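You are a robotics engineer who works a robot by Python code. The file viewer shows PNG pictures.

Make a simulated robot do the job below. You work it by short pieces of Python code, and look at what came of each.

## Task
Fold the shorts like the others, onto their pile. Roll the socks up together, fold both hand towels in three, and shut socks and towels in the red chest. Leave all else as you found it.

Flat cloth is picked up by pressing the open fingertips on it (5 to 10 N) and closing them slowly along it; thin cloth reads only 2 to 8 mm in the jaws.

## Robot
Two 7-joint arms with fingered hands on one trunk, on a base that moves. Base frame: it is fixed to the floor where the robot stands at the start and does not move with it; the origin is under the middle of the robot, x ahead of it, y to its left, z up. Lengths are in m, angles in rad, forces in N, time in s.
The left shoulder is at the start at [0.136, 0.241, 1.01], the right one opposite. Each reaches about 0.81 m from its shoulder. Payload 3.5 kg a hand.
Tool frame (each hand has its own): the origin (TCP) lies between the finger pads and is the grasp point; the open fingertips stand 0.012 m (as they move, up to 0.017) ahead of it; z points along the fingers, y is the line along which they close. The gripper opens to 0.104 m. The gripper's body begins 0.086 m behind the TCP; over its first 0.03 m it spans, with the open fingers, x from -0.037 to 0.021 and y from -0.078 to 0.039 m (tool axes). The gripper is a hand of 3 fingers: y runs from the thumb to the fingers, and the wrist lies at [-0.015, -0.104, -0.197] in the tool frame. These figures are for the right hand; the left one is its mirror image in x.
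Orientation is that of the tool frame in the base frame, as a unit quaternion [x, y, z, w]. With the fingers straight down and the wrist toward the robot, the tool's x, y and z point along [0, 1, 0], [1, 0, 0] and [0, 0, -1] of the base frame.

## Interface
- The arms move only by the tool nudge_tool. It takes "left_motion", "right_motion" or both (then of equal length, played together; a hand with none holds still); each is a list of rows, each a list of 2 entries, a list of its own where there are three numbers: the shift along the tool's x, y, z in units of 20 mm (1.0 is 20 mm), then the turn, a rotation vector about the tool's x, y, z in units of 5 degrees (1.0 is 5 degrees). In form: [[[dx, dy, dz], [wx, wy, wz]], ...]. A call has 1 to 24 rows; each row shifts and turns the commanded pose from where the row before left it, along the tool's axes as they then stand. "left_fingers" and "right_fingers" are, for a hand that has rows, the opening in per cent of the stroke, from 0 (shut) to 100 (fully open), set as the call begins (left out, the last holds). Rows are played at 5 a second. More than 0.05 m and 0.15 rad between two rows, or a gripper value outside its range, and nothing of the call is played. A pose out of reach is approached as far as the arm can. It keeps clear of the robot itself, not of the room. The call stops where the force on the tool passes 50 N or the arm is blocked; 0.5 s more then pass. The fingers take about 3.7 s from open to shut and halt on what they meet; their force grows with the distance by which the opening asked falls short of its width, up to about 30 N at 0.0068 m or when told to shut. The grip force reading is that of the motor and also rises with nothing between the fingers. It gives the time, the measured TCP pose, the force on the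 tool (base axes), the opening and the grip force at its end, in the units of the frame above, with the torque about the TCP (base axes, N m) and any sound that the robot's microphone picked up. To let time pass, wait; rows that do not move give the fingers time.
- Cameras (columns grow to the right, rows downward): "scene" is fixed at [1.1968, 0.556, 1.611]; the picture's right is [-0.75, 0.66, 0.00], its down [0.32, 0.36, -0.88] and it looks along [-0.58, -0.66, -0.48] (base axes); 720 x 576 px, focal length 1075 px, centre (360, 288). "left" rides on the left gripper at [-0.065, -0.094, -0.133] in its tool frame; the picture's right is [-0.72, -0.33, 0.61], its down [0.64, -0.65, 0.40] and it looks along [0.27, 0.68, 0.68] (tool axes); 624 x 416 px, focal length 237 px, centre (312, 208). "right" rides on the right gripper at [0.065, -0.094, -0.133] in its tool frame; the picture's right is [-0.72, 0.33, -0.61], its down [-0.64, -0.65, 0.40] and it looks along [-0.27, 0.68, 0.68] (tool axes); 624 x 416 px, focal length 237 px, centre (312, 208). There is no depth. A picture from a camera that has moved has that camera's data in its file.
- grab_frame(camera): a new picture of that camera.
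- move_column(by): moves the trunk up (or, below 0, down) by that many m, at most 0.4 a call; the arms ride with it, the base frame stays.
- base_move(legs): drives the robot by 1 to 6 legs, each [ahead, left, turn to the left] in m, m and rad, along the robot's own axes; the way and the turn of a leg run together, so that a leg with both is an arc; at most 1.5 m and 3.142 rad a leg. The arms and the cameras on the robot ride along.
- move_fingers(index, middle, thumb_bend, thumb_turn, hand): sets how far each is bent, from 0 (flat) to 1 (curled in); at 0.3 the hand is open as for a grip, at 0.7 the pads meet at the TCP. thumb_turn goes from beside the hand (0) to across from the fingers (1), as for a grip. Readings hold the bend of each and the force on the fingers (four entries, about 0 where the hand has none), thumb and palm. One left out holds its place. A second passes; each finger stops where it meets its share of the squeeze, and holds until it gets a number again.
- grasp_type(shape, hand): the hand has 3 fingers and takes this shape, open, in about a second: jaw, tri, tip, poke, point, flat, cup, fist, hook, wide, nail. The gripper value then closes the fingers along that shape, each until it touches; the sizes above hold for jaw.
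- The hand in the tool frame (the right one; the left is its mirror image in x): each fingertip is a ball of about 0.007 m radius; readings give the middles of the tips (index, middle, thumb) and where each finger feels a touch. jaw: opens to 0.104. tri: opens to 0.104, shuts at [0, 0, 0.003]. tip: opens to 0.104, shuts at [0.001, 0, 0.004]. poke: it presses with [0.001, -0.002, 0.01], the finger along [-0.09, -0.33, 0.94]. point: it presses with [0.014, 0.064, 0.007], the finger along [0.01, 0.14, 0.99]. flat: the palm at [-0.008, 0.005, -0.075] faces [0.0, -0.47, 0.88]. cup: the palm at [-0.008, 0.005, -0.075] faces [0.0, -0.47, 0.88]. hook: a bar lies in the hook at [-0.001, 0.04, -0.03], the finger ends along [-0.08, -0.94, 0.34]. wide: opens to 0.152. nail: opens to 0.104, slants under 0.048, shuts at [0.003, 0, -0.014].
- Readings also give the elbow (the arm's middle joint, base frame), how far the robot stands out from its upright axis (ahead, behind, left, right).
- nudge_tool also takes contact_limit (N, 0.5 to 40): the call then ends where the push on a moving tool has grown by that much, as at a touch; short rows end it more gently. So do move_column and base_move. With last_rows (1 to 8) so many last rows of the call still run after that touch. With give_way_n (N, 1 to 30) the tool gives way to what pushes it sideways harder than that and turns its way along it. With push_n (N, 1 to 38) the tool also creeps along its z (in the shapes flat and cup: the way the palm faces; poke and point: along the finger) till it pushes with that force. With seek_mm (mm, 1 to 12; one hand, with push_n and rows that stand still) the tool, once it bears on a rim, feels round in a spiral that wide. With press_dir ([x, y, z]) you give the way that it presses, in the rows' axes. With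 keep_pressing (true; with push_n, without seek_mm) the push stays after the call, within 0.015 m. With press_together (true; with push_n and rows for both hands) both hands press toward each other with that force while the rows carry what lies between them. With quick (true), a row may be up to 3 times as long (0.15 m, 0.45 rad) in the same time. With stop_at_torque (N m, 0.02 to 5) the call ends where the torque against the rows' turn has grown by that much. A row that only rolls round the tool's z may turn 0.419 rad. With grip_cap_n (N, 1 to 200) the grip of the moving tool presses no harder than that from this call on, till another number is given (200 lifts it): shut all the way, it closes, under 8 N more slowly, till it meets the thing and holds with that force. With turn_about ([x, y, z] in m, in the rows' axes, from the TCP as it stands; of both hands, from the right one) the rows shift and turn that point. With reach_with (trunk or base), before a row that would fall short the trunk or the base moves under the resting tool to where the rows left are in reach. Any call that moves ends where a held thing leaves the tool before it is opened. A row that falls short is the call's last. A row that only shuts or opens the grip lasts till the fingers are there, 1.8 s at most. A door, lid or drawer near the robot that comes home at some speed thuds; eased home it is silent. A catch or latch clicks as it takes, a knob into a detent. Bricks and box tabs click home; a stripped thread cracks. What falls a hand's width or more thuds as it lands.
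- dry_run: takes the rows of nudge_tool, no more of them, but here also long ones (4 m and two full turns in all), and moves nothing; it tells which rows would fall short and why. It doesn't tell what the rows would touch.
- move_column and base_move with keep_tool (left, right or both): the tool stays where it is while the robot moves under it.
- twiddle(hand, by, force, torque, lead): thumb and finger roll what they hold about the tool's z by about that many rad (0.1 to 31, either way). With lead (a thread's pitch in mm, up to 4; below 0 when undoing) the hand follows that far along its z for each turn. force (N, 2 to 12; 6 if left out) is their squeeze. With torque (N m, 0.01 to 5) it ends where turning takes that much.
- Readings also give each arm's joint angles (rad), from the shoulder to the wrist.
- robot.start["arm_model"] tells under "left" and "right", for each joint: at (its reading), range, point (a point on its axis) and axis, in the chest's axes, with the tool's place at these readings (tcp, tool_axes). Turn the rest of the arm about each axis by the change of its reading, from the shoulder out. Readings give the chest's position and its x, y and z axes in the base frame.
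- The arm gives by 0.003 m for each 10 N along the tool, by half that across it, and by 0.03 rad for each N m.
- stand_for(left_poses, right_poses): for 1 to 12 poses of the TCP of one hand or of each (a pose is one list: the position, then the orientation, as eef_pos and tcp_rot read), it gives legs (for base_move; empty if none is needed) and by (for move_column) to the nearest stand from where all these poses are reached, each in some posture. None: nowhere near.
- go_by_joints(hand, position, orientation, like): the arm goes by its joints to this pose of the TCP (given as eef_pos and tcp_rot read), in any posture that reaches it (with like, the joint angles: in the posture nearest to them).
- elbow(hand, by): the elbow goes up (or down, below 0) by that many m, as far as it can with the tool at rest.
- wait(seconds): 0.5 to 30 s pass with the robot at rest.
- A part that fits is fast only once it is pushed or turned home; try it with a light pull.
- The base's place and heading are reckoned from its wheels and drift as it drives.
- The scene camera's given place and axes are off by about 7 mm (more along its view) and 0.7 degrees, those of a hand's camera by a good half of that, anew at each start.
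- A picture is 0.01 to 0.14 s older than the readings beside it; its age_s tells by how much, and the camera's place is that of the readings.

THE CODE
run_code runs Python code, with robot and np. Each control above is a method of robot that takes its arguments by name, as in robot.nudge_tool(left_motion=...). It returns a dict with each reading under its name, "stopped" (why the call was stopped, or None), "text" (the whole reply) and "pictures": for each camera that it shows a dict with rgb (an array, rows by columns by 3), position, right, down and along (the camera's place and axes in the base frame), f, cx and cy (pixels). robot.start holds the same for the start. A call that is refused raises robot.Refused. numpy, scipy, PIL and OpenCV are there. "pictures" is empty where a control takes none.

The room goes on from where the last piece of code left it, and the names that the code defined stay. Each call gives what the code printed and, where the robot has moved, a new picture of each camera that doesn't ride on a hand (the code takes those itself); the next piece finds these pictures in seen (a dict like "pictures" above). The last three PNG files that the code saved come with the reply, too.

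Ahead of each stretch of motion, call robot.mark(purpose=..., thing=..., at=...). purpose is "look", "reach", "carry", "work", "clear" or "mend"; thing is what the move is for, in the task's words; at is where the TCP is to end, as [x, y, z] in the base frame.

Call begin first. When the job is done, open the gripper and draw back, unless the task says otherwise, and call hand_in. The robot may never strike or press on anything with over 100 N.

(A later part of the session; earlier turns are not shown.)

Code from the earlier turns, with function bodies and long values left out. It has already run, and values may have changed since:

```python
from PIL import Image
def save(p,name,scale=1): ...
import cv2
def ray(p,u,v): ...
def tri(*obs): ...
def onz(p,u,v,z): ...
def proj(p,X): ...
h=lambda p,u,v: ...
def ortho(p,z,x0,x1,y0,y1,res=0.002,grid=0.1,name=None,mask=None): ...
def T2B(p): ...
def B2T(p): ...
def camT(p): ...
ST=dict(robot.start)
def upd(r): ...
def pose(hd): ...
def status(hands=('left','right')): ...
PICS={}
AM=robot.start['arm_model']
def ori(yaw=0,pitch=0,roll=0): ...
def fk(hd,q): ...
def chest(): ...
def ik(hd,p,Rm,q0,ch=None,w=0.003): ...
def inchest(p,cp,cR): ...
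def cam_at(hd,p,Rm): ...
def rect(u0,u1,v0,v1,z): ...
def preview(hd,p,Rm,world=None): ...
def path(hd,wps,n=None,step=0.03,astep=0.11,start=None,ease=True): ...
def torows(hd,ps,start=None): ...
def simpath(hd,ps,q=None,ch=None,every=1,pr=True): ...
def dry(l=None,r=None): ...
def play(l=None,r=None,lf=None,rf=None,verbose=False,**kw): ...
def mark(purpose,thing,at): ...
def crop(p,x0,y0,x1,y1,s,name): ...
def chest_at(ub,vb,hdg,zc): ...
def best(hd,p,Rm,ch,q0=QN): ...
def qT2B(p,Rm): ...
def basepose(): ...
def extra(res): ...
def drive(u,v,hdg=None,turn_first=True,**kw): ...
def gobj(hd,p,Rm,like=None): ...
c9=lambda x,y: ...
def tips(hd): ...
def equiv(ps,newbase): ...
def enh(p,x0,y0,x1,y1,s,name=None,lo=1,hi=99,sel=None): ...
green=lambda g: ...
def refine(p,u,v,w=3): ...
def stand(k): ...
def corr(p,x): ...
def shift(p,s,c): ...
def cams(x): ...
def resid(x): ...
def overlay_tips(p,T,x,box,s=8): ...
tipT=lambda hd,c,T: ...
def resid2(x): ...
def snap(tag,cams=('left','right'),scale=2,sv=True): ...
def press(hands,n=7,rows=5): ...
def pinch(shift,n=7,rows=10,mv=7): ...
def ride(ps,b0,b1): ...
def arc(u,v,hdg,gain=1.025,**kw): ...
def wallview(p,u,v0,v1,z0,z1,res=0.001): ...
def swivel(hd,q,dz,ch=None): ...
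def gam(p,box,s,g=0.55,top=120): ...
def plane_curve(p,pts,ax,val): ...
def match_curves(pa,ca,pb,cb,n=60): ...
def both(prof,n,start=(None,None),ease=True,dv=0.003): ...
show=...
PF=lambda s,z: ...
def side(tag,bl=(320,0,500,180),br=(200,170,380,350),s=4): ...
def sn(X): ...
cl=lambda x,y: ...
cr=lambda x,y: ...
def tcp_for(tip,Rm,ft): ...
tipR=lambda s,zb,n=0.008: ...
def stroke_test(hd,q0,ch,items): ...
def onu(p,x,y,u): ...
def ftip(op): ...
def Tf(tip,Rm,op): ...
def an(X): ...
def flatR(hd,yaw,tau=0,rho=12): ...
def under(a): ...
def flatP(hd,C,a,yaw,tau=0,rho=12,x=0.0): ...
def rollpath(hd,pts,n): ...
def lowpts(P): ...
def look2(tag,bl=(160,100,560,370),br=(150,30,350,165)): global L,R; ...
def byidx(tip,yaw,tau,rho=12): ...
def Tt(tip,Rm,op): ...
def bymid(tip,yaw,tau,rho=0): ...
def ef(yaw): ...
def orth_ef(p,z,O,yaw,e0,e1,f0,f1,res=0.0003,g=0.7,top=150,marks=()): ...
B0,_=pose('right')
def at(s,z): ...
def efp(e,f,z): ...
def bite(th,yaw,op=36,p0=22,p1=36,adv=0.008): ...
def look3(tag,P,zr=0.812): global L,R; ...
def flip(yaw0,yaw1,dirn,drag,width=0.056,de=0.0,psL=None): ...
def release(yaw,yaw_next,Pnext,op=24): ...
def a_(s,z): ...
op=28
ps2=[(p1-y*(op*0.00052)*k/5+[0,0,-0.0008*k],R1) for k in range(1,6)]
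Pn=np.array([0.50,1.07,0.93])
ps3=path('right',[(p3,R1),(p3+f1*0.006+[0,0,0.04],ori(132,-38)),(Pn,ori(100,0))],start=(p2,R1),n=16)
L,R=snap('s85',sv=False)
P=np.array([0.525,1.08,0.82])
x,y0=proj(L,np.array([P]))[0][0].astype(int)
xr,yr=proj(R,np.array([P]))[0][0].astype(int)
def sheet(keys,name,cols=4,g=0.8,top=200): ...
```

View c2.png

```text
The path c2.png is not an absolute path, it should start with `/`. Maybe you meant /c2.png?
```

```python
import os;print(os.getcwd())
def sheet(keys,name,cols=4,g=0.8,top=200,sc=0.7):
    ims=[]
    for k in keys:
        im=np.ascontiguousarray(gam(PICS[k],(0,0,624,416),1,g,top));cv2.putText(im,k,(5,20),0,0.7,(255,0,255),2);ims.append(cv2.resize(im,None,fx=sc,fy=sc,interpolation=cv2.INTER_AREA))
    while len(ims)%cols: ims.append(np.zeros_like(ims[0]))
    Image.fromarray(np.vstack([np.hstack(ims[i:i+cols]) for i in range(0,len(ims),cols)])).save(name)
sheet(['s%d_r'%i for i in range(6,22)],'c2.png',4,sc=0.6)
sheet(['s%d_r'%i for i in range(22,38)],'c3.png',4,sc=0.6)
```

```text
/workdir/runs/start0
at 314 s; pictures: c2.png, c3.png
```

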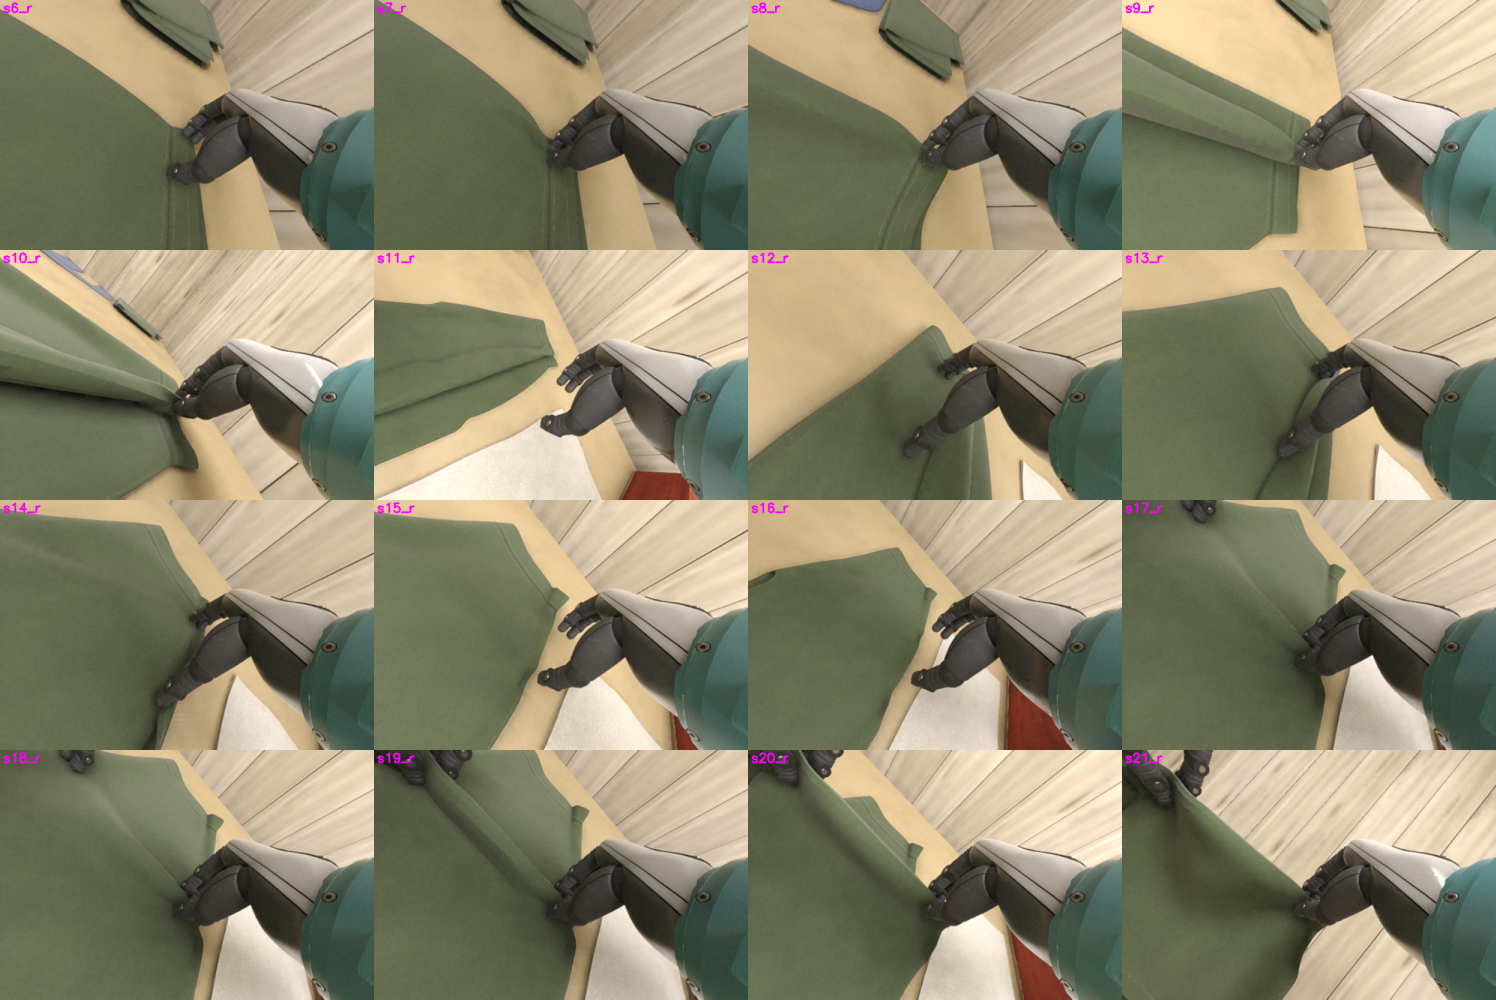

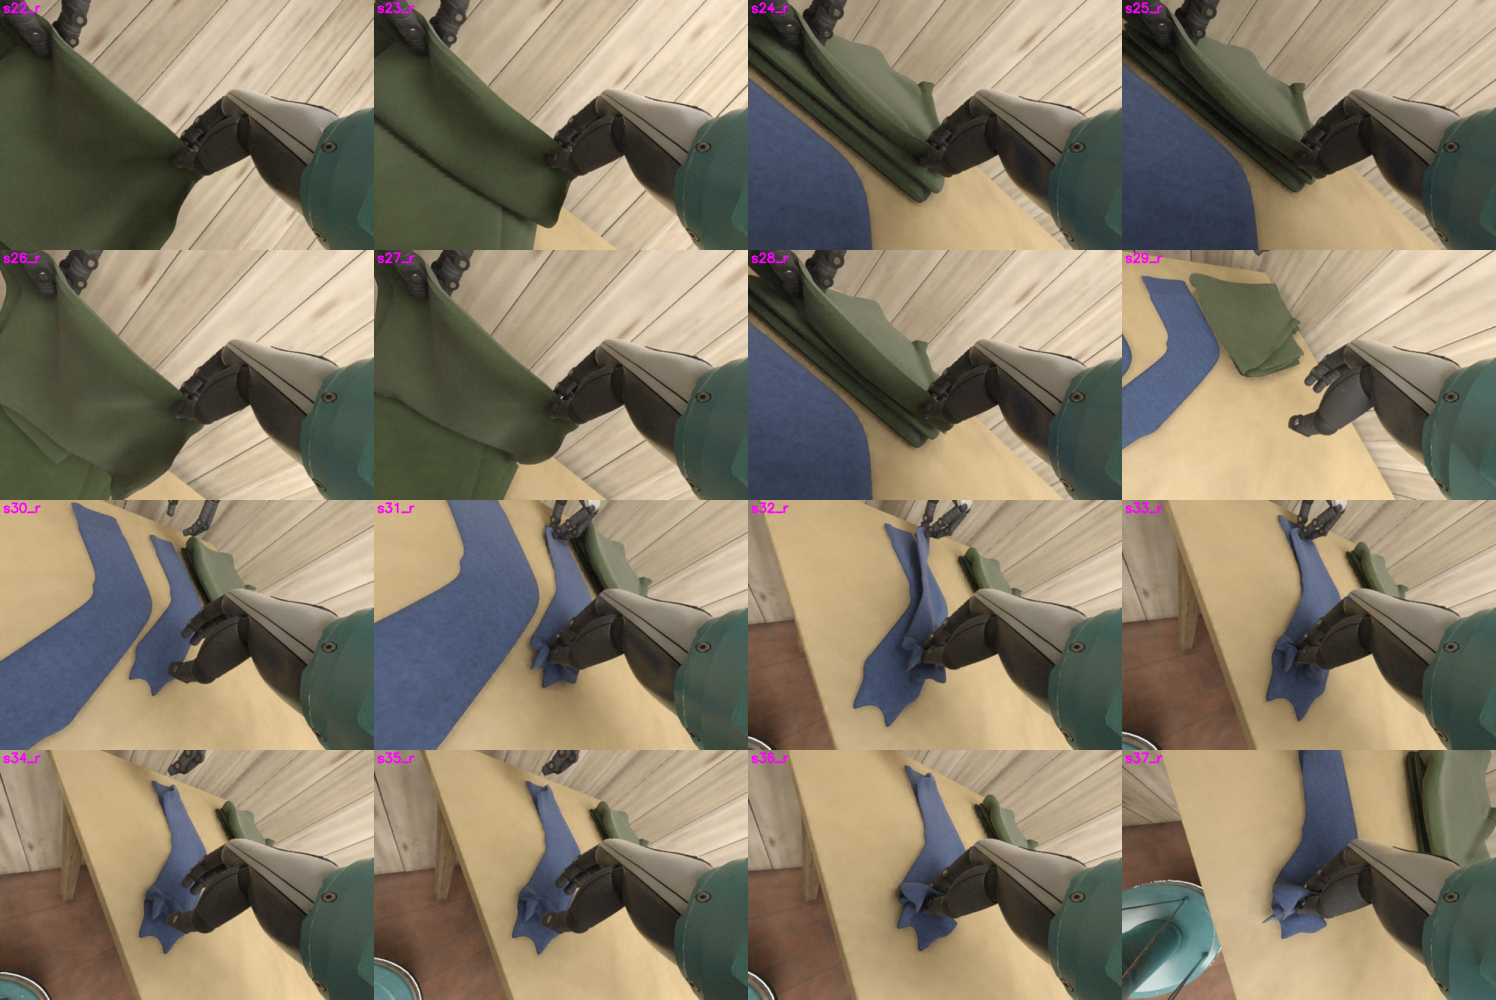

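```python
print(np.round(AM['right']['range'],2));print(np.round(AM['left']['range'],2))
im=[ortho(PICS[k],0.803,0.25,0.95,-0.15,0.75,res=0.001,grid=0.05) for k in ('s0_l','s2_l')]
Image.fromarray(np.hstack(im)).resize((1500,583)).save('c1.png')
rng=np.random.default_rng(0)
def iks(hd,p,Rm,ch,n=14):
    rg=np.array(AM[hd]['range']);out=[]
    for i in range(n):
        q0=rg[:,0]+(rg[:,1]-rg[:,0])*rng.uniform(0.15,0.85,7)
        q,e,el=ik(hd,p,Rm,q0,ch,w=0.0005)
        if e<0.002: out.append((np.minimum(q-rg[:,0],rg[:,1]-q).min().round(2),q.round(2),el.round(2)))
    return sorted(out,key=lambda t:-t[0])
ch=chest_at(0.12,0.58,0,1.2)
for yaw,roll in [(-90,0),(-90,25),(-90,45),(-60,20),(90,0),(90,-20)]:
    for u in (0.785,0.5):
        o=iks('right',[u,0.42,0.813],ori(yaw,0,roll),ch);print(yaw,roll,u,o[:2])
```

```text
[[-1.15  2.97]
 [-0.4   2.57]
 [-2.57  2.57]
 [ 0.03  2.51]
 [-2.86  2.86]
 [-2.01  2.01]
 [-3.    3.  ]]
[[-1.15  2.97]
 [-0.4   2.57]
 [-2.57  2.57]
 [ 0.03  2.51]
 [-2.86  2.86]
 [-2.01  2.01]
 [-3.    3.  ]]
-90 0 0.785 []
-90 0 0.5 [(np.float64(0.15), array([ 1.47,  0.33, -1.94,  1.85, -1.9 ,  1.86,  0.05]), array([0.47, 0.27, 1.12])), (np.float64(0.03), array([ 1.35,  0.37, -1.8 ,  1.85, -2.01,  1.98,  0.  ]), array([0.46, 0.26, 1.09]))]
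-90 25 0.785 [(np.float64(0.35), array([ 1.3 , -0.06, -1.56,  0.57,  0.56, -1.44,  2.56]), array([0.46, 0.38, 1.08])), (np.float64(0.33), array([ 1.22, -0.07, -1.27,  0.57,  0.27, -1.48,  2.48]), array([0.46, 0.39, 1.07]))]
-90 25 0.5 [(np.float64(0.22), array([ 1.67,  0.1 , -2.35,  2.04, -2.01,  1.67,  0.68]), array([0.49, 0.33, 1.17])), (np.float64(0.17), array([ 1.54,  0.22, -2.21,  2.04, -2.13,  1.84,  0.59]), array([0.48, 0.3 , 1.13]))]
-90 45 0.785 [(np.float64(0.34), array([ 0.85, -0.06, -0.73,  0.91, -0.56, -1.41,  2.56]), array([0.4 , 0.38, 0.98])), (np.float64(0.26), array([ 0.79, -0.14, -0.54,  0.91,  2.4 ,  1.35, -0.66]), array([0.39, 0.4 , 0.98]))]
-90 45 0.5 [(np.float64(0.29), array([-0.22, -0.11, -0.6 ,  2.04, -1.22, -1.47,  2.27]), array([0.11, 0.39, 0.91])), (np.float64(0.18), array([-0.29, -0.22, -0.52,  2.04, -1.29, -1.34,  2.22]), array([0.09, 0.42, 0.92]))]
-60 20 0.785 [(np.float64(0.65), array([ 1.23,  0.25, -1.43,  1.04,  0.41, -1.32,  2.15]), array([0.46, 0.29, 1.06])), (np.float64(0.57), array([ 1.02,  0.17, -0.98,  1.04,  0.07, -1.38,  1.91]), array([0.43, 0.31, 1.02]))]
-60 20 0.5 [(np.float64(0.28), array([-0.07,  0.06, -0.55,  2.23,  2.43,  1.65, -1.64]), array([0.15, 0.34, 0.9 ])), (np.float64(0.28), array([-0.11, -0.  , -0.51,  2.23, -0.75, -1.6 ,  1.45]), array([0.14, 0.35, 0.9 ]))]
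90 0 0.785 []
90 0 0.5 [(np.float64(0.58), array([ 1.23,  0.98, -1.62,  1.94, -1.52,  0.74,  2.33]), array([0.36, 0.1 , 1.11])), (np.float64(0.58), array([ 0.51,  0.76, -0.67,  1.94,  1.32, -1.27, -0.87]), array([0.29, 0.14, 0.99]))]
90 -20 0.785 [(np.float64(0.45), array([ 1.19,  0.19, -0.69,  0.48,  1.37, -1.1 , -1.78]), array([0.46, 0.3 , 1.07])), (np.float64(0.45), array([ 1.17,  0.17, -0.55,  0.48,  1.24, -1.13, -1.79]), array([0.46, 0.3 , 1.06]))]
90 -20 0.5 [(np.float64(0.35), array([ 0.13,  0.63, -0.35,  2.17, -2.17,  1.23,  2.06]), array([0.21, 0.17, 0.95])), (np.float64(0.35), array([ 0.43,  0.96, -0.81,  2.17, -2.11,  0.88,  2.32]), array([0.26, 0.1 , 1.02]))]
at 314 s; pictures: c1.png
```

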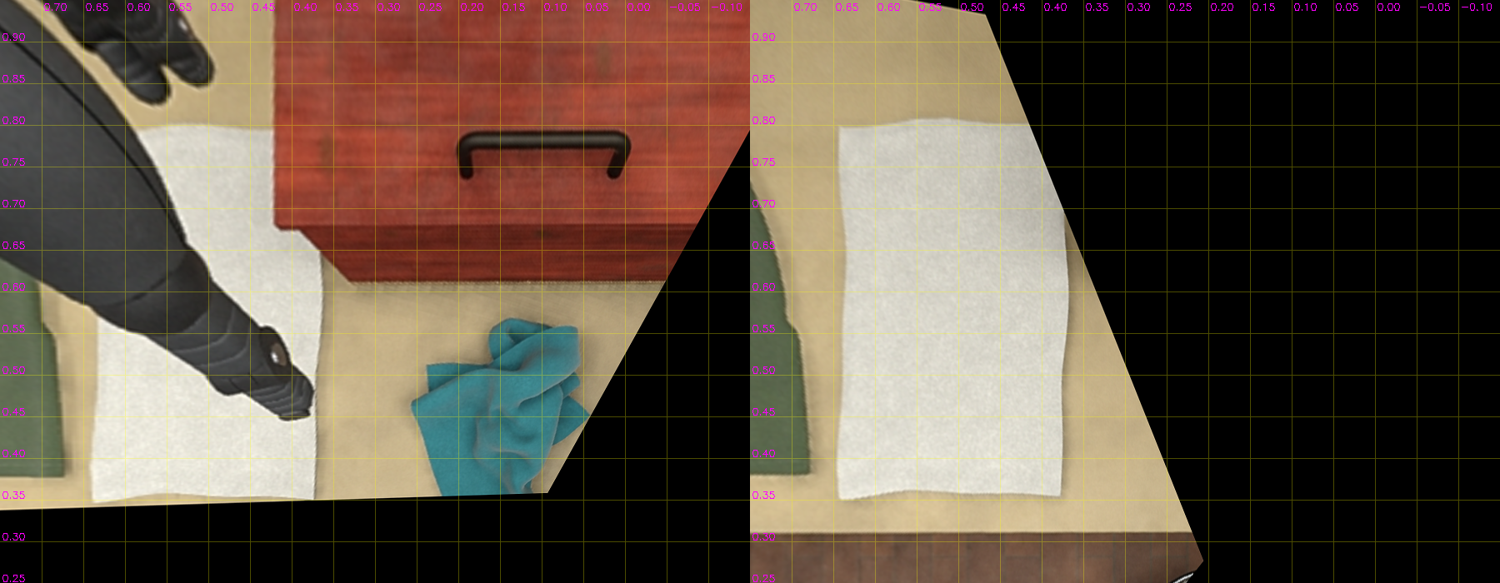

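```python
def segbox(a,b,lo,hi):
    P=np.linspace(a,b,25);d=np.maximum(np.maximum(lo-P,P-hi),0);return np.linalg.norm(d,axis=1).min()
CLO,CHI=np.array([0.60,-0.098,0.80]),np.array([1.0,0.335,0.973])
def armpts(hd,q,ch=None):
    cp,cR=ch if ch is not None else chest()
    a,b,pts=fk(hd,q);return cp+pts@cR.T
def evalseq(hd,seq,q,ch,b):
    rg=np.array(AM[hd]['range']);worst=0;mm=9;cc=9;bd=9;ez=9
    for p,Rm in seq:
        q,e,el=ik(hd,p,Rm,q,ch);worst=max(worst,e);mm=min(mm,np.minimum(q-rg[:,0],rg[:,1]-q).min())
        A=armpts(hd,q,ch);cc=min(cc,segbox(A[3],A[5],CLO,CHI));ez=min(ez,el[2])
        ax=(np.array(b[:2])+ch[0][:2])/2
        bd=min(bd,np.linalg.norm(A[5][:2]-ax),np.linalg.norm(A[3][:2]-ax))
    return round(worst,4),round(mm,2),round(cc,3),round(bd,3),round(ez,2),q
def fseq(v,yaw):
    k=[(0.42,0.92,10),(0.385,0.813,0),(0.45,0.88,-15),(0.55,0.88,-35),(0.61,0.822,-45),(0.70,0.86,-20),(0.77,0.813,0),(0.70,0.88,18),(0.6,0.88,35),(0.54,0.826,45),(0.50,0.86,35)]
    return [(np.array([u,v,z]),ori(yaw,pt)) for u,z,pt in k]
qr=np.array(ST['right_joint angles']);ql=np.array(ST['left_joint angles'])
for b in [(0.04,0.54,0),(0.07,0.54,0),(0.07,0.60,0),(0.07,0.60,-10),(0.10,0.56,0)]:
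  for zc in (1.12,1.22):
    ch=chest_at(*b,zc)
    q=qr
    for yw in (80,60,40,20): q,_,_=ik('right',[0.42,0.43,0.92],ori(yw,5),q,ch)
    print(b,zc,'R',evalseq('right',fseq(0.412,0),q,ch,b)[:5],'L',evalseq('left',fseq(0.612,-12),ql,ch,b)[:5])
```

```text
(0.04, 0.54, 0) 1.12 R (np.float64(0.0489), np.float64(0.03), np.float64(0.053), np.float64(0.259), np.float64(0.95)) L (np.float64(0.0341), np.float64(0.03), np.float64(0.285), np.float64(0.239), np.float64(0.9))
(0.04, 0.54, 0) 1.22 R (np.float64(0.0213), np.float64(0.03), np.float64(0.068), np.float64(0.262), np.float64(0.93)) L (np.float64(0.0307), np.float64(0.08), np.float64(0.299), np.float64(0.227), np.float64(0.92))
(0.07, 0.54, 0) 1.12 R (np.float64(0.0647), np.float64(0.03), np.float64(0.054), np.float64(0.228), np.float64(0.97)) L (np.float64(0.0492), np.float64(0.03), np.float64(0.285), np.float64(0.211), np.float64(0.93))
(0.07, 0.54, 0) 1.22 R (np.float64(0.0224), np.float64(0.03), np.float64(0.072), np.float64(0.238), np.float64(0.94)) L (np.float64(0.0111), np.float64(0.03), np.float64(0.291), np.float64(0.221), np.float64(0.92))
(0.07, 0.6, 0) 1.12 R (np.float64(0.0871), np.float64(0.03), np.float64(0.046), np.float64(0.277), np.float64(0.95)) L (np.float64(0.0153), np.float64(0.03), np.float64(0.285), np.float64(0.183), np.float64(0.93))
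(0.07, 0.6, 0) 1.22 R (np.float64(0.0421), np.float64(0.03), np.float64(0.072), np.float64(0.278), np.float64(0.94)) L (np.float64(0.0241), np.float64(0.09), np.float64(0.3), np.float64(0.201), np.float64(0.92))
(0.07, 0.6, -10) 1.12 R (np.float64(0.056), np.float64(0.03), np.float64(0.052), np.float64(0.275), np.float64(0.91)) L (np.float64(0.0414), np.float64(0.03), np.float64(0.285), np.float64(0.186), np.float64(0.95))
(0.07, 0.6, -10) 1.22 R (np.float64(0.0259), np.float64(0.03), np.float64(0.07), np.float64(0.235), np.float64(0.92)) L (np.float64(0.0023), np.float64(0.03), np.float64(0.285), np.float64(0.202), np.float64(0.93))
(0.1, 0.56, 0) 1.12 R (np.float64(0.0885), np.float64(0.03), np.float64(0.056), np.float64(0.2), np.float64(0.94)) L (np.float64(0.05), np.float64(0.03), np.float64(0.285), np.float64(0.167), np.float64(0.94))
(0.1, 0.56, 0) 1.22 R (np.float64(0.0479), np.float64(0.03), np.float64(0.058), np.float64(0.226), np.float64(0.96)) L (np.float64(0.0125), np.float64(0.03), np.float64(0.285), np.float64(0.188), np.float64(0.92))
at 314 s; pictures: none, as the robot has not moved
```

```python
b=(0.06,0.54,0);ch=chest_at(*b,1.22)
q=qr
for yw in (80,60,40,20): q,_,_=ik('right',[0.42,0.43,0.92],ori(yw,5),q,ch)
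simpath('right',fseq(0.412,0),q,ch);simpath('left',fseq(0.612,-12),ql,ch)
print(ch[0],armpts('right',q,ch).round(3))
```

```text
0 [0.42  0.412 0.92 ] [ 0.43  0.5  -0.95  2.48 -0.16 -1.84  0.98] 0.0163 [0.22 0.18 0.96]
1 [0.385 0.412 0.813] [ 0.23  0.61 -1.    2.34 -0.16 -1.57  1.11] 0.0 [0.17 0.15 0.96]
2 [0.45  0.412 0.88 ] [ 0.56  0.44 -0.75  2.18  0.39 -1.89  0.91] 0.0001 [0.26 0.19 0.97]
3 [0.55  0.412 0.88 ] [ 0.91  0.22 -0.66  1.4   0.62 -1.9   0.63] 0.0001 [0.35 0.25 1.03]
4 [0.61  0.412 0.822] [ 1.28 -0.1  -0.67  0.22  0.62 -1.47  0.24] 0.0059 [0.4  0.35 1.12]
5 [0.7   0.412 0.86 ] [ 1.23  0.   -0.7   0.56  0.51 -1.29  0.36] 0.0001 [0.4  0.32 1.11]
6 [0.77  0.412 0.813] [ 1.24 -0.1  -0.75  0.21  0.41 -0.66  0.39] 0.0062 [0.4  0.35 1.11]
7 [0.7   0.412 0.88 ] [ 0.72  0.24 -0.66  1.48 -0.04 -1.06  0.72] 0.0001 [0.31 0.25 0.99]
8 [0.6   0.412 0.88 ] [ 0.29  0.34 -0.66  1.93 -0.55 -0.94  0.96] 0.0001 [0.19 0.22 0.94]
9 [0.54  0.412 0.826] [ 0.08  0.4  -0.78  1.84 -1.16 -0.82  1.5 ] 0.0001 [0.13 0.2  0.93]
10 [0.5   0.412 0.86 ] [ 0.07  0.49 -0.81  2.15 -0.79 -1.05  1.16] 0.0001 [0.13 0.18 0.94]
0 [0.42  0.612 0.92 ] [ 0.55  0.5  -1.09  2.48 -0.06 -1.74  0.98] 0.0007 [0.25 0.9  0.97]
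1 [0.385 0.612 0.813] [ 0.4   0.54 -1.18  2.28 -0.09 -1.54  1.05] 0.0 [0.21 0.91 0.96]
2 [0.45  0.612 0.88 ] [ 0.69  0.37 -0.92  2.1   0.44 -1.83  0.87] 0.0001 [0.29 0.87 0.98]
3 [0.55  0.612 0.88 ] [ 1.01  0.12 -0.82  1.28  0.68 -1.83  0.54] 0.0001 [0.37 0.8  1.04]
4 [0.61  0.612 0.822] [ 1.3  -0.21 -0.81  0.21  0.7  -1.42  0.16] 0.0172 [0.4  0.7  1.13]
5 [0.7   0.612 0.86 ] [ 1.37 -0.18 -0.8   0.2   0.67 -1.11  0.14] 0.0031 [0.41 0.7  1.15]
6 [0.77  0.612 0.813] [ 1.25 -0.15 -0.83  0.2   0.6  -0.6   0.18] 0.0157 [0.4  0.71 1.11]
7 [0.7   0.612 0.88 ] [ 0.76  0.19 -0.7   1.42  0.09 -0.96  0.55] 0.0001 [0.32 0.82 0.99]
8 [0.6   0.612 0.88 ] [ 0.28  0.25 -0.63  1.88 -0.39 -0.77  0.71] 0.0001 [0.19 0.84 0.93]
9 [0.54  0.612 0.826] [-0.14 -0.03 -0.34  1.81 -0.77 -0.18  0.67] 0.0002 [0.07 0.76 0.92]
10 [0.5   0.612 0.86 ] [-0.15  0.12 -0.5   2.11 -0.51 -0.63  0.49] 0.0001 [0.07 0.8  0.92]
[0.1015 0.54   1.22  ] [[0.121 0.367 1.218]
 [0.121 0.3   1.218]
 [0.147 0.248 1.148]
 [0.23  0.146 0.98 ]
 [0.275 0.223 1.009]
 [0.322 0.378 1.107]
 [0.356 0.39  1.065]]
at 314 s; pictures: none, as the robot has not moved
```

```python
bc=basepose();print(bc)
def drym(b,l=None,r=None):
    bc=basepose()
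    return dry([ride(x,b,bc) for x in l] if l else None,[ride(x,b,bc) for x in r] if r else None)
def fseq(v,yaw):
    k=[(0.44,0.89,5),(0.385,0.813,0),(0.45,0.88,-15),(0.55,0.88,-32),(0.61,0.822,-40),(0.70,0.86,-20),(0.77,0.813,0),(0.70,0.88,18),(0.6,0.88,35),(0.54,0.826,45),(0.50,0.86,35)]
    return [(np.array([u,v,z]),ori(yaw,pt)) for u,z,pt in k]
for b in [(0.08,0.53,0),(0.10,0.53,0)]:
    print(b);drym(b,fseq(0.612,-12),fseq(0.412,0))
```

```text
(np.float64(0.10138753915233902), np.float64(0.9977211117865719), np.float64(22.75126787321953))
(0.08, 0.53, 0)
every row is in reach
left fingertips at the last pose, as now bent (base frame): [[0.908, 0.988, 0.936], [0.922, 1.009, 0.936], [0.858, 0.967, 0.931]]
right fingertips at the last pose, as now bent (base frame): [[0.876, 0.819, 0.869], [0.877, 0.802, 0.869], [0.839, 0.81, 0.844]]
(0.1, 0.53, 0)
left hand would fall short: row 1, 2 (row 1: joint 4 at its end (1 is at the shoulder); short by 0.054 m and 0.489 rad; another posture of the arm reaches the last pose; with reach_with the robot looks for a place from which the rows are in reach)
left fingertips at the last pose, as now bent (base frame): [[0.888, 0.987, 0.936], [0.902, 1.009, 0.936], [0.838, 0.966, 0.931]]
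right fingertips at the last pose, as now bent (base frame): [[0.856, 0.817, 0.869], [0.857, 0.8, 0.869], [0.819, 0.809, 0.844]]
at 314 s; pictures: scene
```

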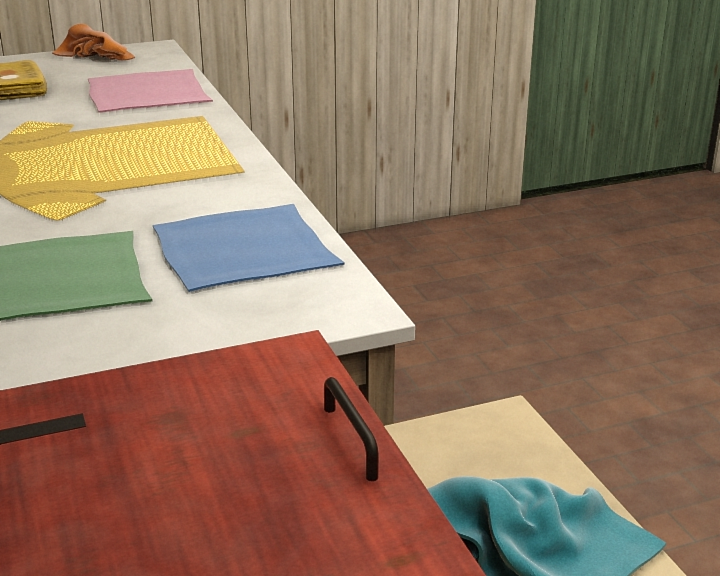

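```python
mark('reach','white hand towel',[0.385,0.612,0.815])
res=upd(robot.grasp_type(shape='jaw',hand='left'));extra(res)
arc(0.078,0.53,0);status()
L,R=snap('s86',sv=False);show(L,R,'c1.png',1.0,255)
```

```text
legs [[-0.11884037936982632, -0.4683386754487694, -0.3970845333908886]]
t 318.2 stopped None
left p [0.315  0.5848 0.8582] y [ 0.54 -0.74  0.41] z [-0.08 -0.53 -0.84] F [ 1.5 -0.6  0.3] gap 0.0959 gf 0.1 elb [0.2  1.02 1.07] q [ 0.48  1.09 -1.35  2.33  0.56 -0.2   0.42]
right p [0.4739 0.4406 0.9306] y [ 0.22  0.98 -0.  ] z [ 0. -0. -1.] F [-0.1  0.2  0.1] gap 0.0303 gf 0.1 elb [0.32 0.11 1.06] q [ 0.89  0.72 -0.93  2.1   1.23 -1.25 -0.24]
base [0.0785 0.5286] 0.012 chest [0.1197 0.5266 1.22  ] out [0.44, 0.24, 0.56, 0.5] travel [-0.314, 0.44]
at 318 s; pictures: scene, c1.png
```

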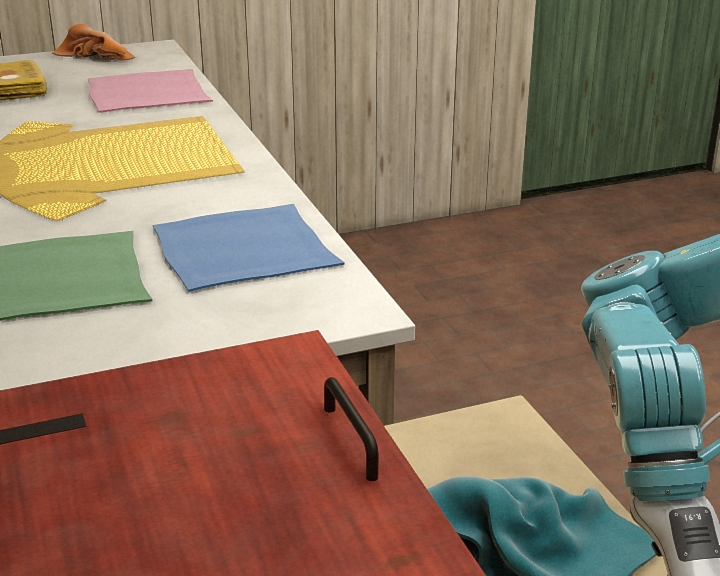

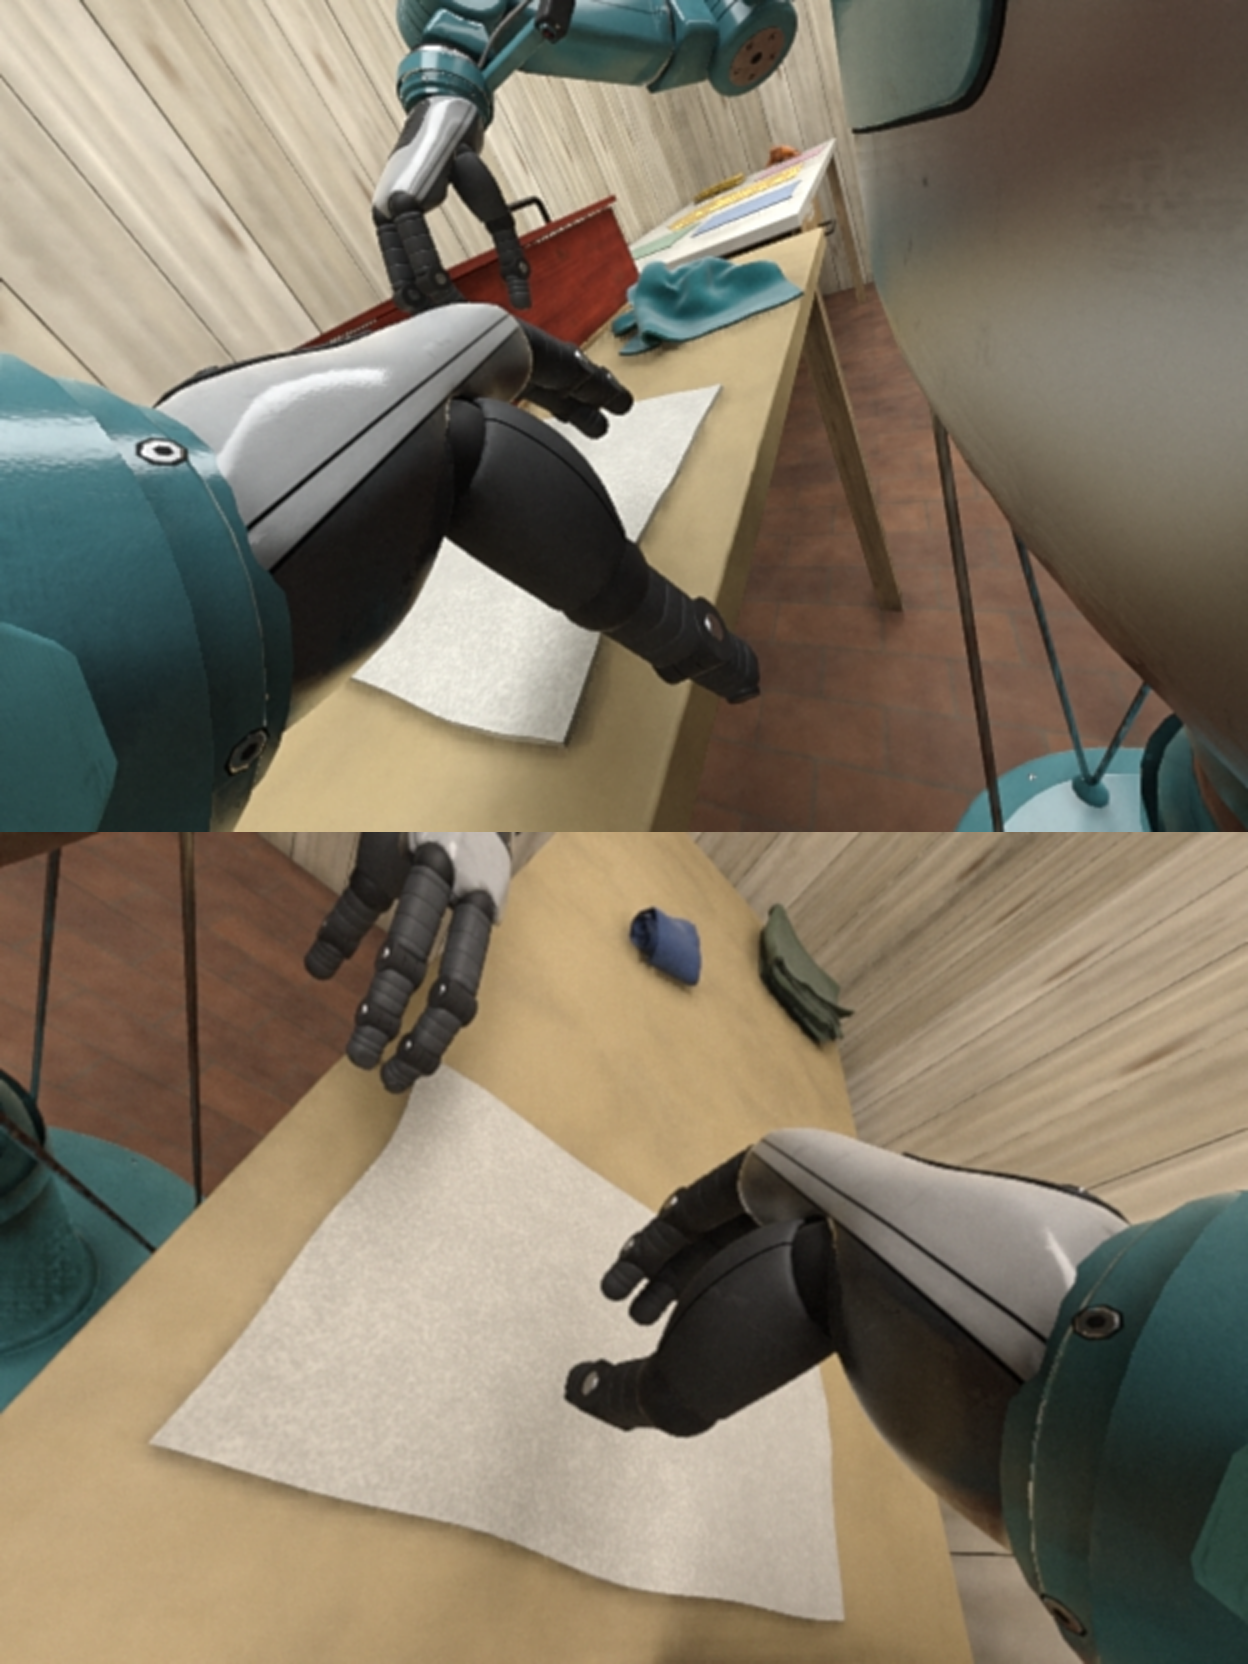

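```python
im=[ortho(c,0.8035,0.28,0.88,0.28,0.72,res=0.0007,grid=0.05) for c in (L,R)]
Image.fromarray(np.hstack(im)).save('c1.png')
for c,pts in ((L,[(566,742),(721,385)]),(R,[(150,1441-832),(843,1619-832),(442,1066-832)])):
    for x,y in pts: print(onz(c,x/2,y/2,0.8035))
x,y=proj(R,np.array([[0.5,1.1,0.82]]))[0][0].astype(int)
Image.fromarray(gam(R,(x-40,max(0,y-40),x+110,y+60),7,0.7,200)).save('c2.png')
```

```text
[0.352  0.6454 0.8035]
[0.3593 0.3774 0.8035]
[0.358  0.3795 0.8035]
[0.8146 0.3833 0.8035]
[0.3635 0.6481 0.8035]
at 318 s; pictures: c1.png, c2.png
```

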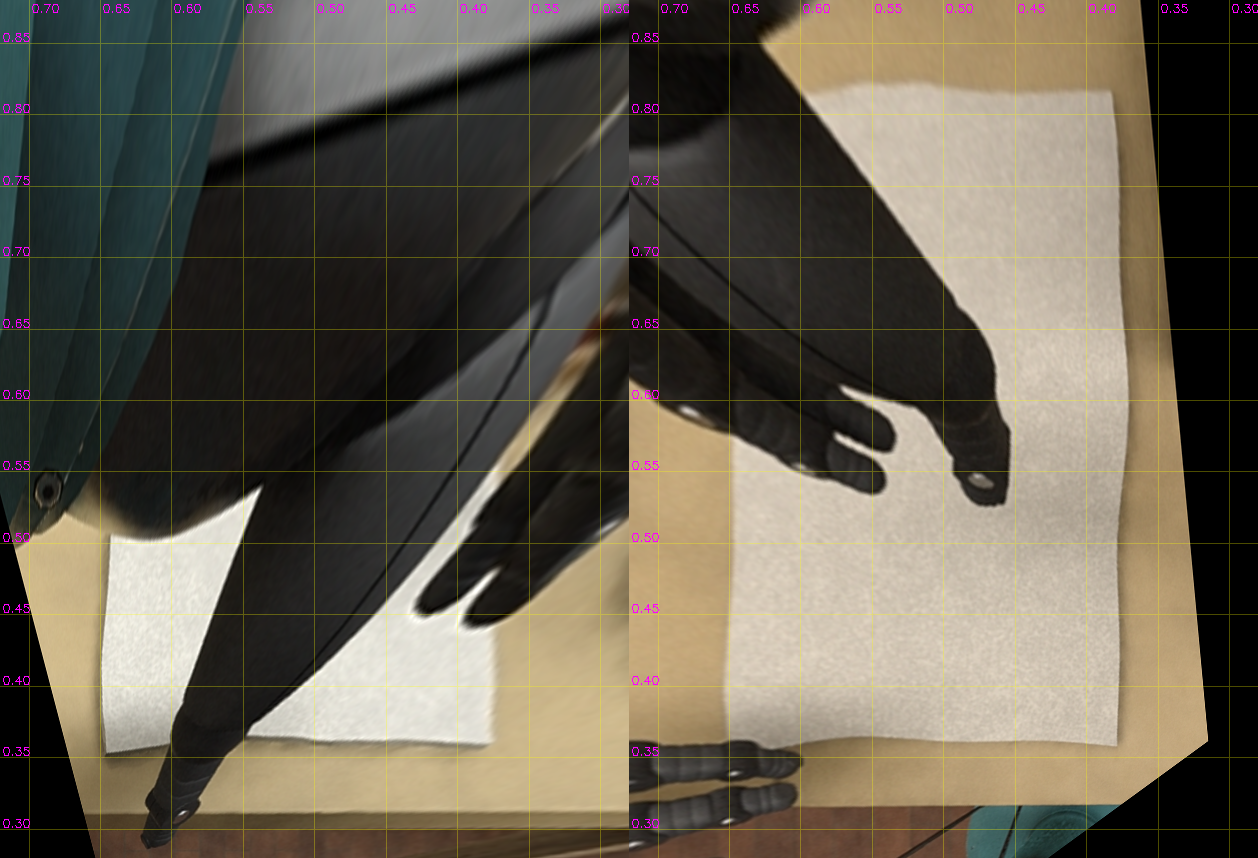

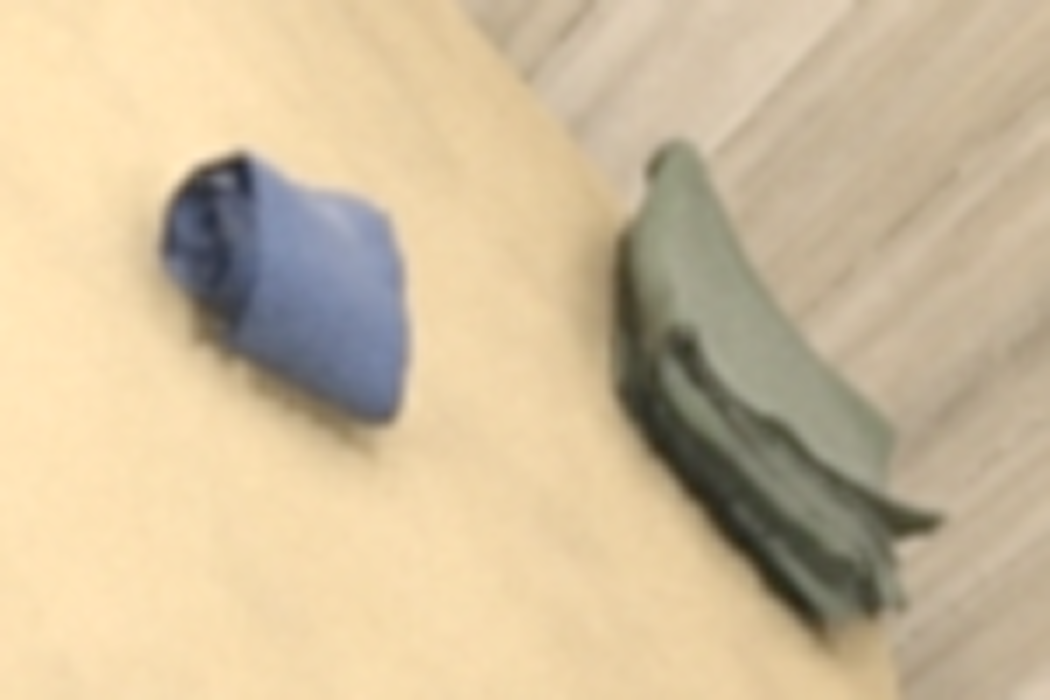

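```python
op=34
RR0=ori(0,0);RL0=ori(-10,0)
pr_=Tt([0.366,0.412,0.8],RR0,op);pr_[2]=0.821
pl_=Tt([0.362,0.614,0.8],RL0,op);pl_[2]=0.821
n=14
pr=path('right',[([0.44,0.415,0.895],ori(35,0)),(pr_+[0.004,0,0.025],ori(4,0)),(pr_,RR0)],n=n)
pl=path('left',[([0.37,0.612,0.875],ori(-32,10,-4)),(pl_+[0.002,0,0.025],ori(-13,1)),(pl_,RL0)],n=n)
dry(pl,pr);simpath('right',pr,every=4);simpath('left',pl,every=4)
print([round((p+Rm@ftip(90-i*5.4)[1])[2],3) for i,(p,Rm) in enumerate(pl[:8])])
```

```text
left hand would fall short: row 6, 7, 8 (row 6: joint 4 at its end (1 is at the shoulder); short by 0.007 m and 0.087 rad; another posture of the arm reaches the last pose; with reach_with the robot looks for a place from which the rows are in reach)
left fingertips at the last pose, as now bent (base frame): [[0.617, 0.411, 0.819], [0.626, 0.425, 0.817], [0.518, 0.474, 0.819]]
right fingertips at the last pose, as now bent (base frame): [[0.529, 0.256, 0.817], [0.524, 0.24, 0.817], [0.485, 0.265, 0.818]]
0 [0.473 0.439 0.93 ] [ 0.88  0.73 -0.93  2.12  1.2  -1.24 -0.19] 0.0 [0.32 0.1  1.06]
4 [0.456 0.421 0.912] [ 0.7   0.8  -0.89  2.32  0.81 -1.27  0.31] 0.0 [0.28 0.09 1.04]
8 [0.426 0.414 0.884] [ 0.48  0.72 -0.92  2.46  0.31 -1.5   0.77] 0.0 [0.24 0.11 1.  ]
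12 [0.392 0.412 0.833] [ 0.26  0.59 -1.04  2.41 -0.16 -1.66  1.09] 0.0 [0.2  0.14 0.96]
13 [0.391 0.412 0.821] [ 0.24  0.58 -1.05  2.38 -0.2  -1.64  1.13] 0.0 [0.19 0.14 0.96]
0 [0.319 0.587 0.861] [ 0.43  1.09 -1.29  2.35  0.52 -0.25  0.45] 0.0 [0.19 1.02 1.06]
4 [0.351 0.607 0.874] [ 0.25  1.   -1.02  2.48  0.24 -0.71  0.71] 0.0075 [0.18 1.01 1.04]
8 [0.377 0.612 0.872] [ 0.25  0.68 -0.97  2.48  0.04 -1.31  0.76] 0.0165 [0.19 0.94 0.97]
12 [0.388 0.61  0.831] [ 0.21  0.49 -1.01  2.38 -0.17 -1.58  0.89] 0.0 [0.18 0.89 0.94]
13 [0.387 0.61  0.821] [ 0.2   0.49 -1.02  2.35 -0.18 -1.56  0.91] 0.0 [0.18 0.89 0.94]
[np.float64(0.837), np.float64(0.844), np.float64(0.851), np.float64(0.856), np.float64(0.86), np.float64(0.863), np.float64(0.865), np.float64(0.866)]
at 320 s; pictures: scene
```

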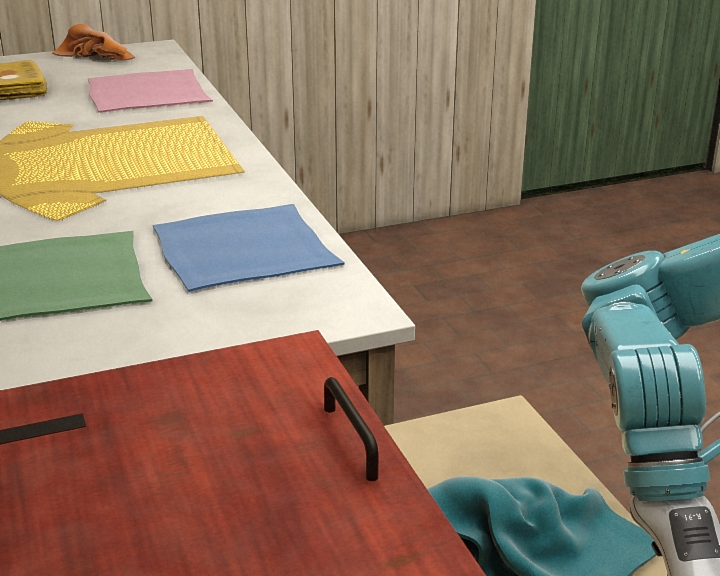

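```python
pl=path('left',[([0.372,0.60,0.858],ori(-32,7,-4)),(pl_+[0.003,0,0.022],ori(-13,0)),(pl_,RL0)],n=n)
t=robot.dry_run(left_motion=torows('left',pl),right_motion=torows('right',pr))['text'];print(t)
if t.startswith('every'):
    mark('reach','white hand towel',pr_);play(pl,pr,lf=op,rf=op);status()
    print(tips('left'),tips('right'))
    L,R=snap('s87',sv=False);show(L,R,'c1.png',1.0,255)
```

```text
left hand would fall short: row 8, 9, 10, 11, 12 (row 8: the arm would meet the robot's body; short by 0.005 m and 0.07 rad; another posture of the arm reaches the last pose; with reach_with the robot looks for a place from which the rows are in reach)
left fingertips at the last pose, as now bent (base frame): [[0.617, 0.411, 0.819], [0.626, 0.426, 0.817], [0.517, 0.474, 0.819]]
right fingertips at the last pose, as now bent (base frame): [[0.529, 0.256, 0.817], [0.524, 0.24, 0.817], [0.485, 0.265, 0.818]]
at 322 s; pictures: scene
```

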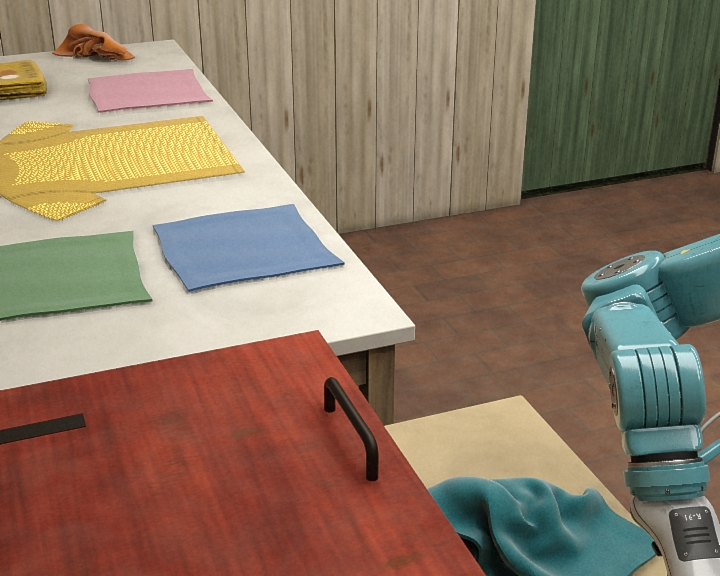

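```python
def ok(l=None,r=None,pr=True):
    kw={}
    if l: kw['left_motion']=torows('left',l)
    if r: kw['right_motion']=torows('right',r)
    t=robot.dry_run(**kw)['text']
    if pr: print(' | '.join(x for x in t.split('\n') if 'fingertips' not in x))
    return t.startswith('every')
RL0=ori(-16,0);pl_=Tt([0.362,0.619,0.8],RL0,op);pl_[2]=0.821
pl=path('left',[([0.385,0.607,0.86],ori(-34,5,-4)),(pl_+[0.012,0,0.022],ori(-19,-1)),(pl_,RL0)],n=n)
if ok(pl,pr):
    mark('reach','white hand towel',pr_);play(pl,pr,lf=op,rf=op);status()
    print(tips('left'),tips('right'))
    L,R=snap('s87',sv=False);show(L,R,'c1.png',1.0,255)
```

```text
every row is in reach
>> left joints allow a turn about the tool's z of: [5.236, -0.349] | right joints allow a turn about the tool's z of: [0.873, -5.585]
t 327.5 stopped None
left p [0.3855 0.6124 0.8207] y [ 0.96 -0.27 -0.  ] z [-0.  0. -1.] F [-0.1 -0.3  0. ] gap 0.035 gf 0.0 elb [0.2  0.91 0.96] q [ 0.31  0.59 -1.1   2.36 -0.08 -1.5   0.94]
right p [0.3902 0.4117 0.8205] y [ 1. -0.  0.] z [ 0. -0. -1.] F [-0.1  0.3  0.6] gap 0.0354 gf 0.0 elb [0.19 0.14 0.96] q [ 0.26  0.59 -1.08  2.38 -0.19 -1.65  1.15]
base [0.0784 0.5283] 0.011 chest [0.1197 0.5267 1.2199] out [0.37, 0.24, 0.46, 0.46] travel [-0.314, 0.44]
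[[0.4079 0.5997 0.817 ]
 [0.4124 0.6167 0.8175]
 [0.3615 0.6201 0.8181]] [[0.4141 0.4182 0.8164]
 [0.4149 0.4002 0.8161]
 [0.3649 0.4112 0.8172]]
at 327 s; pictures: scene, c1.png
```

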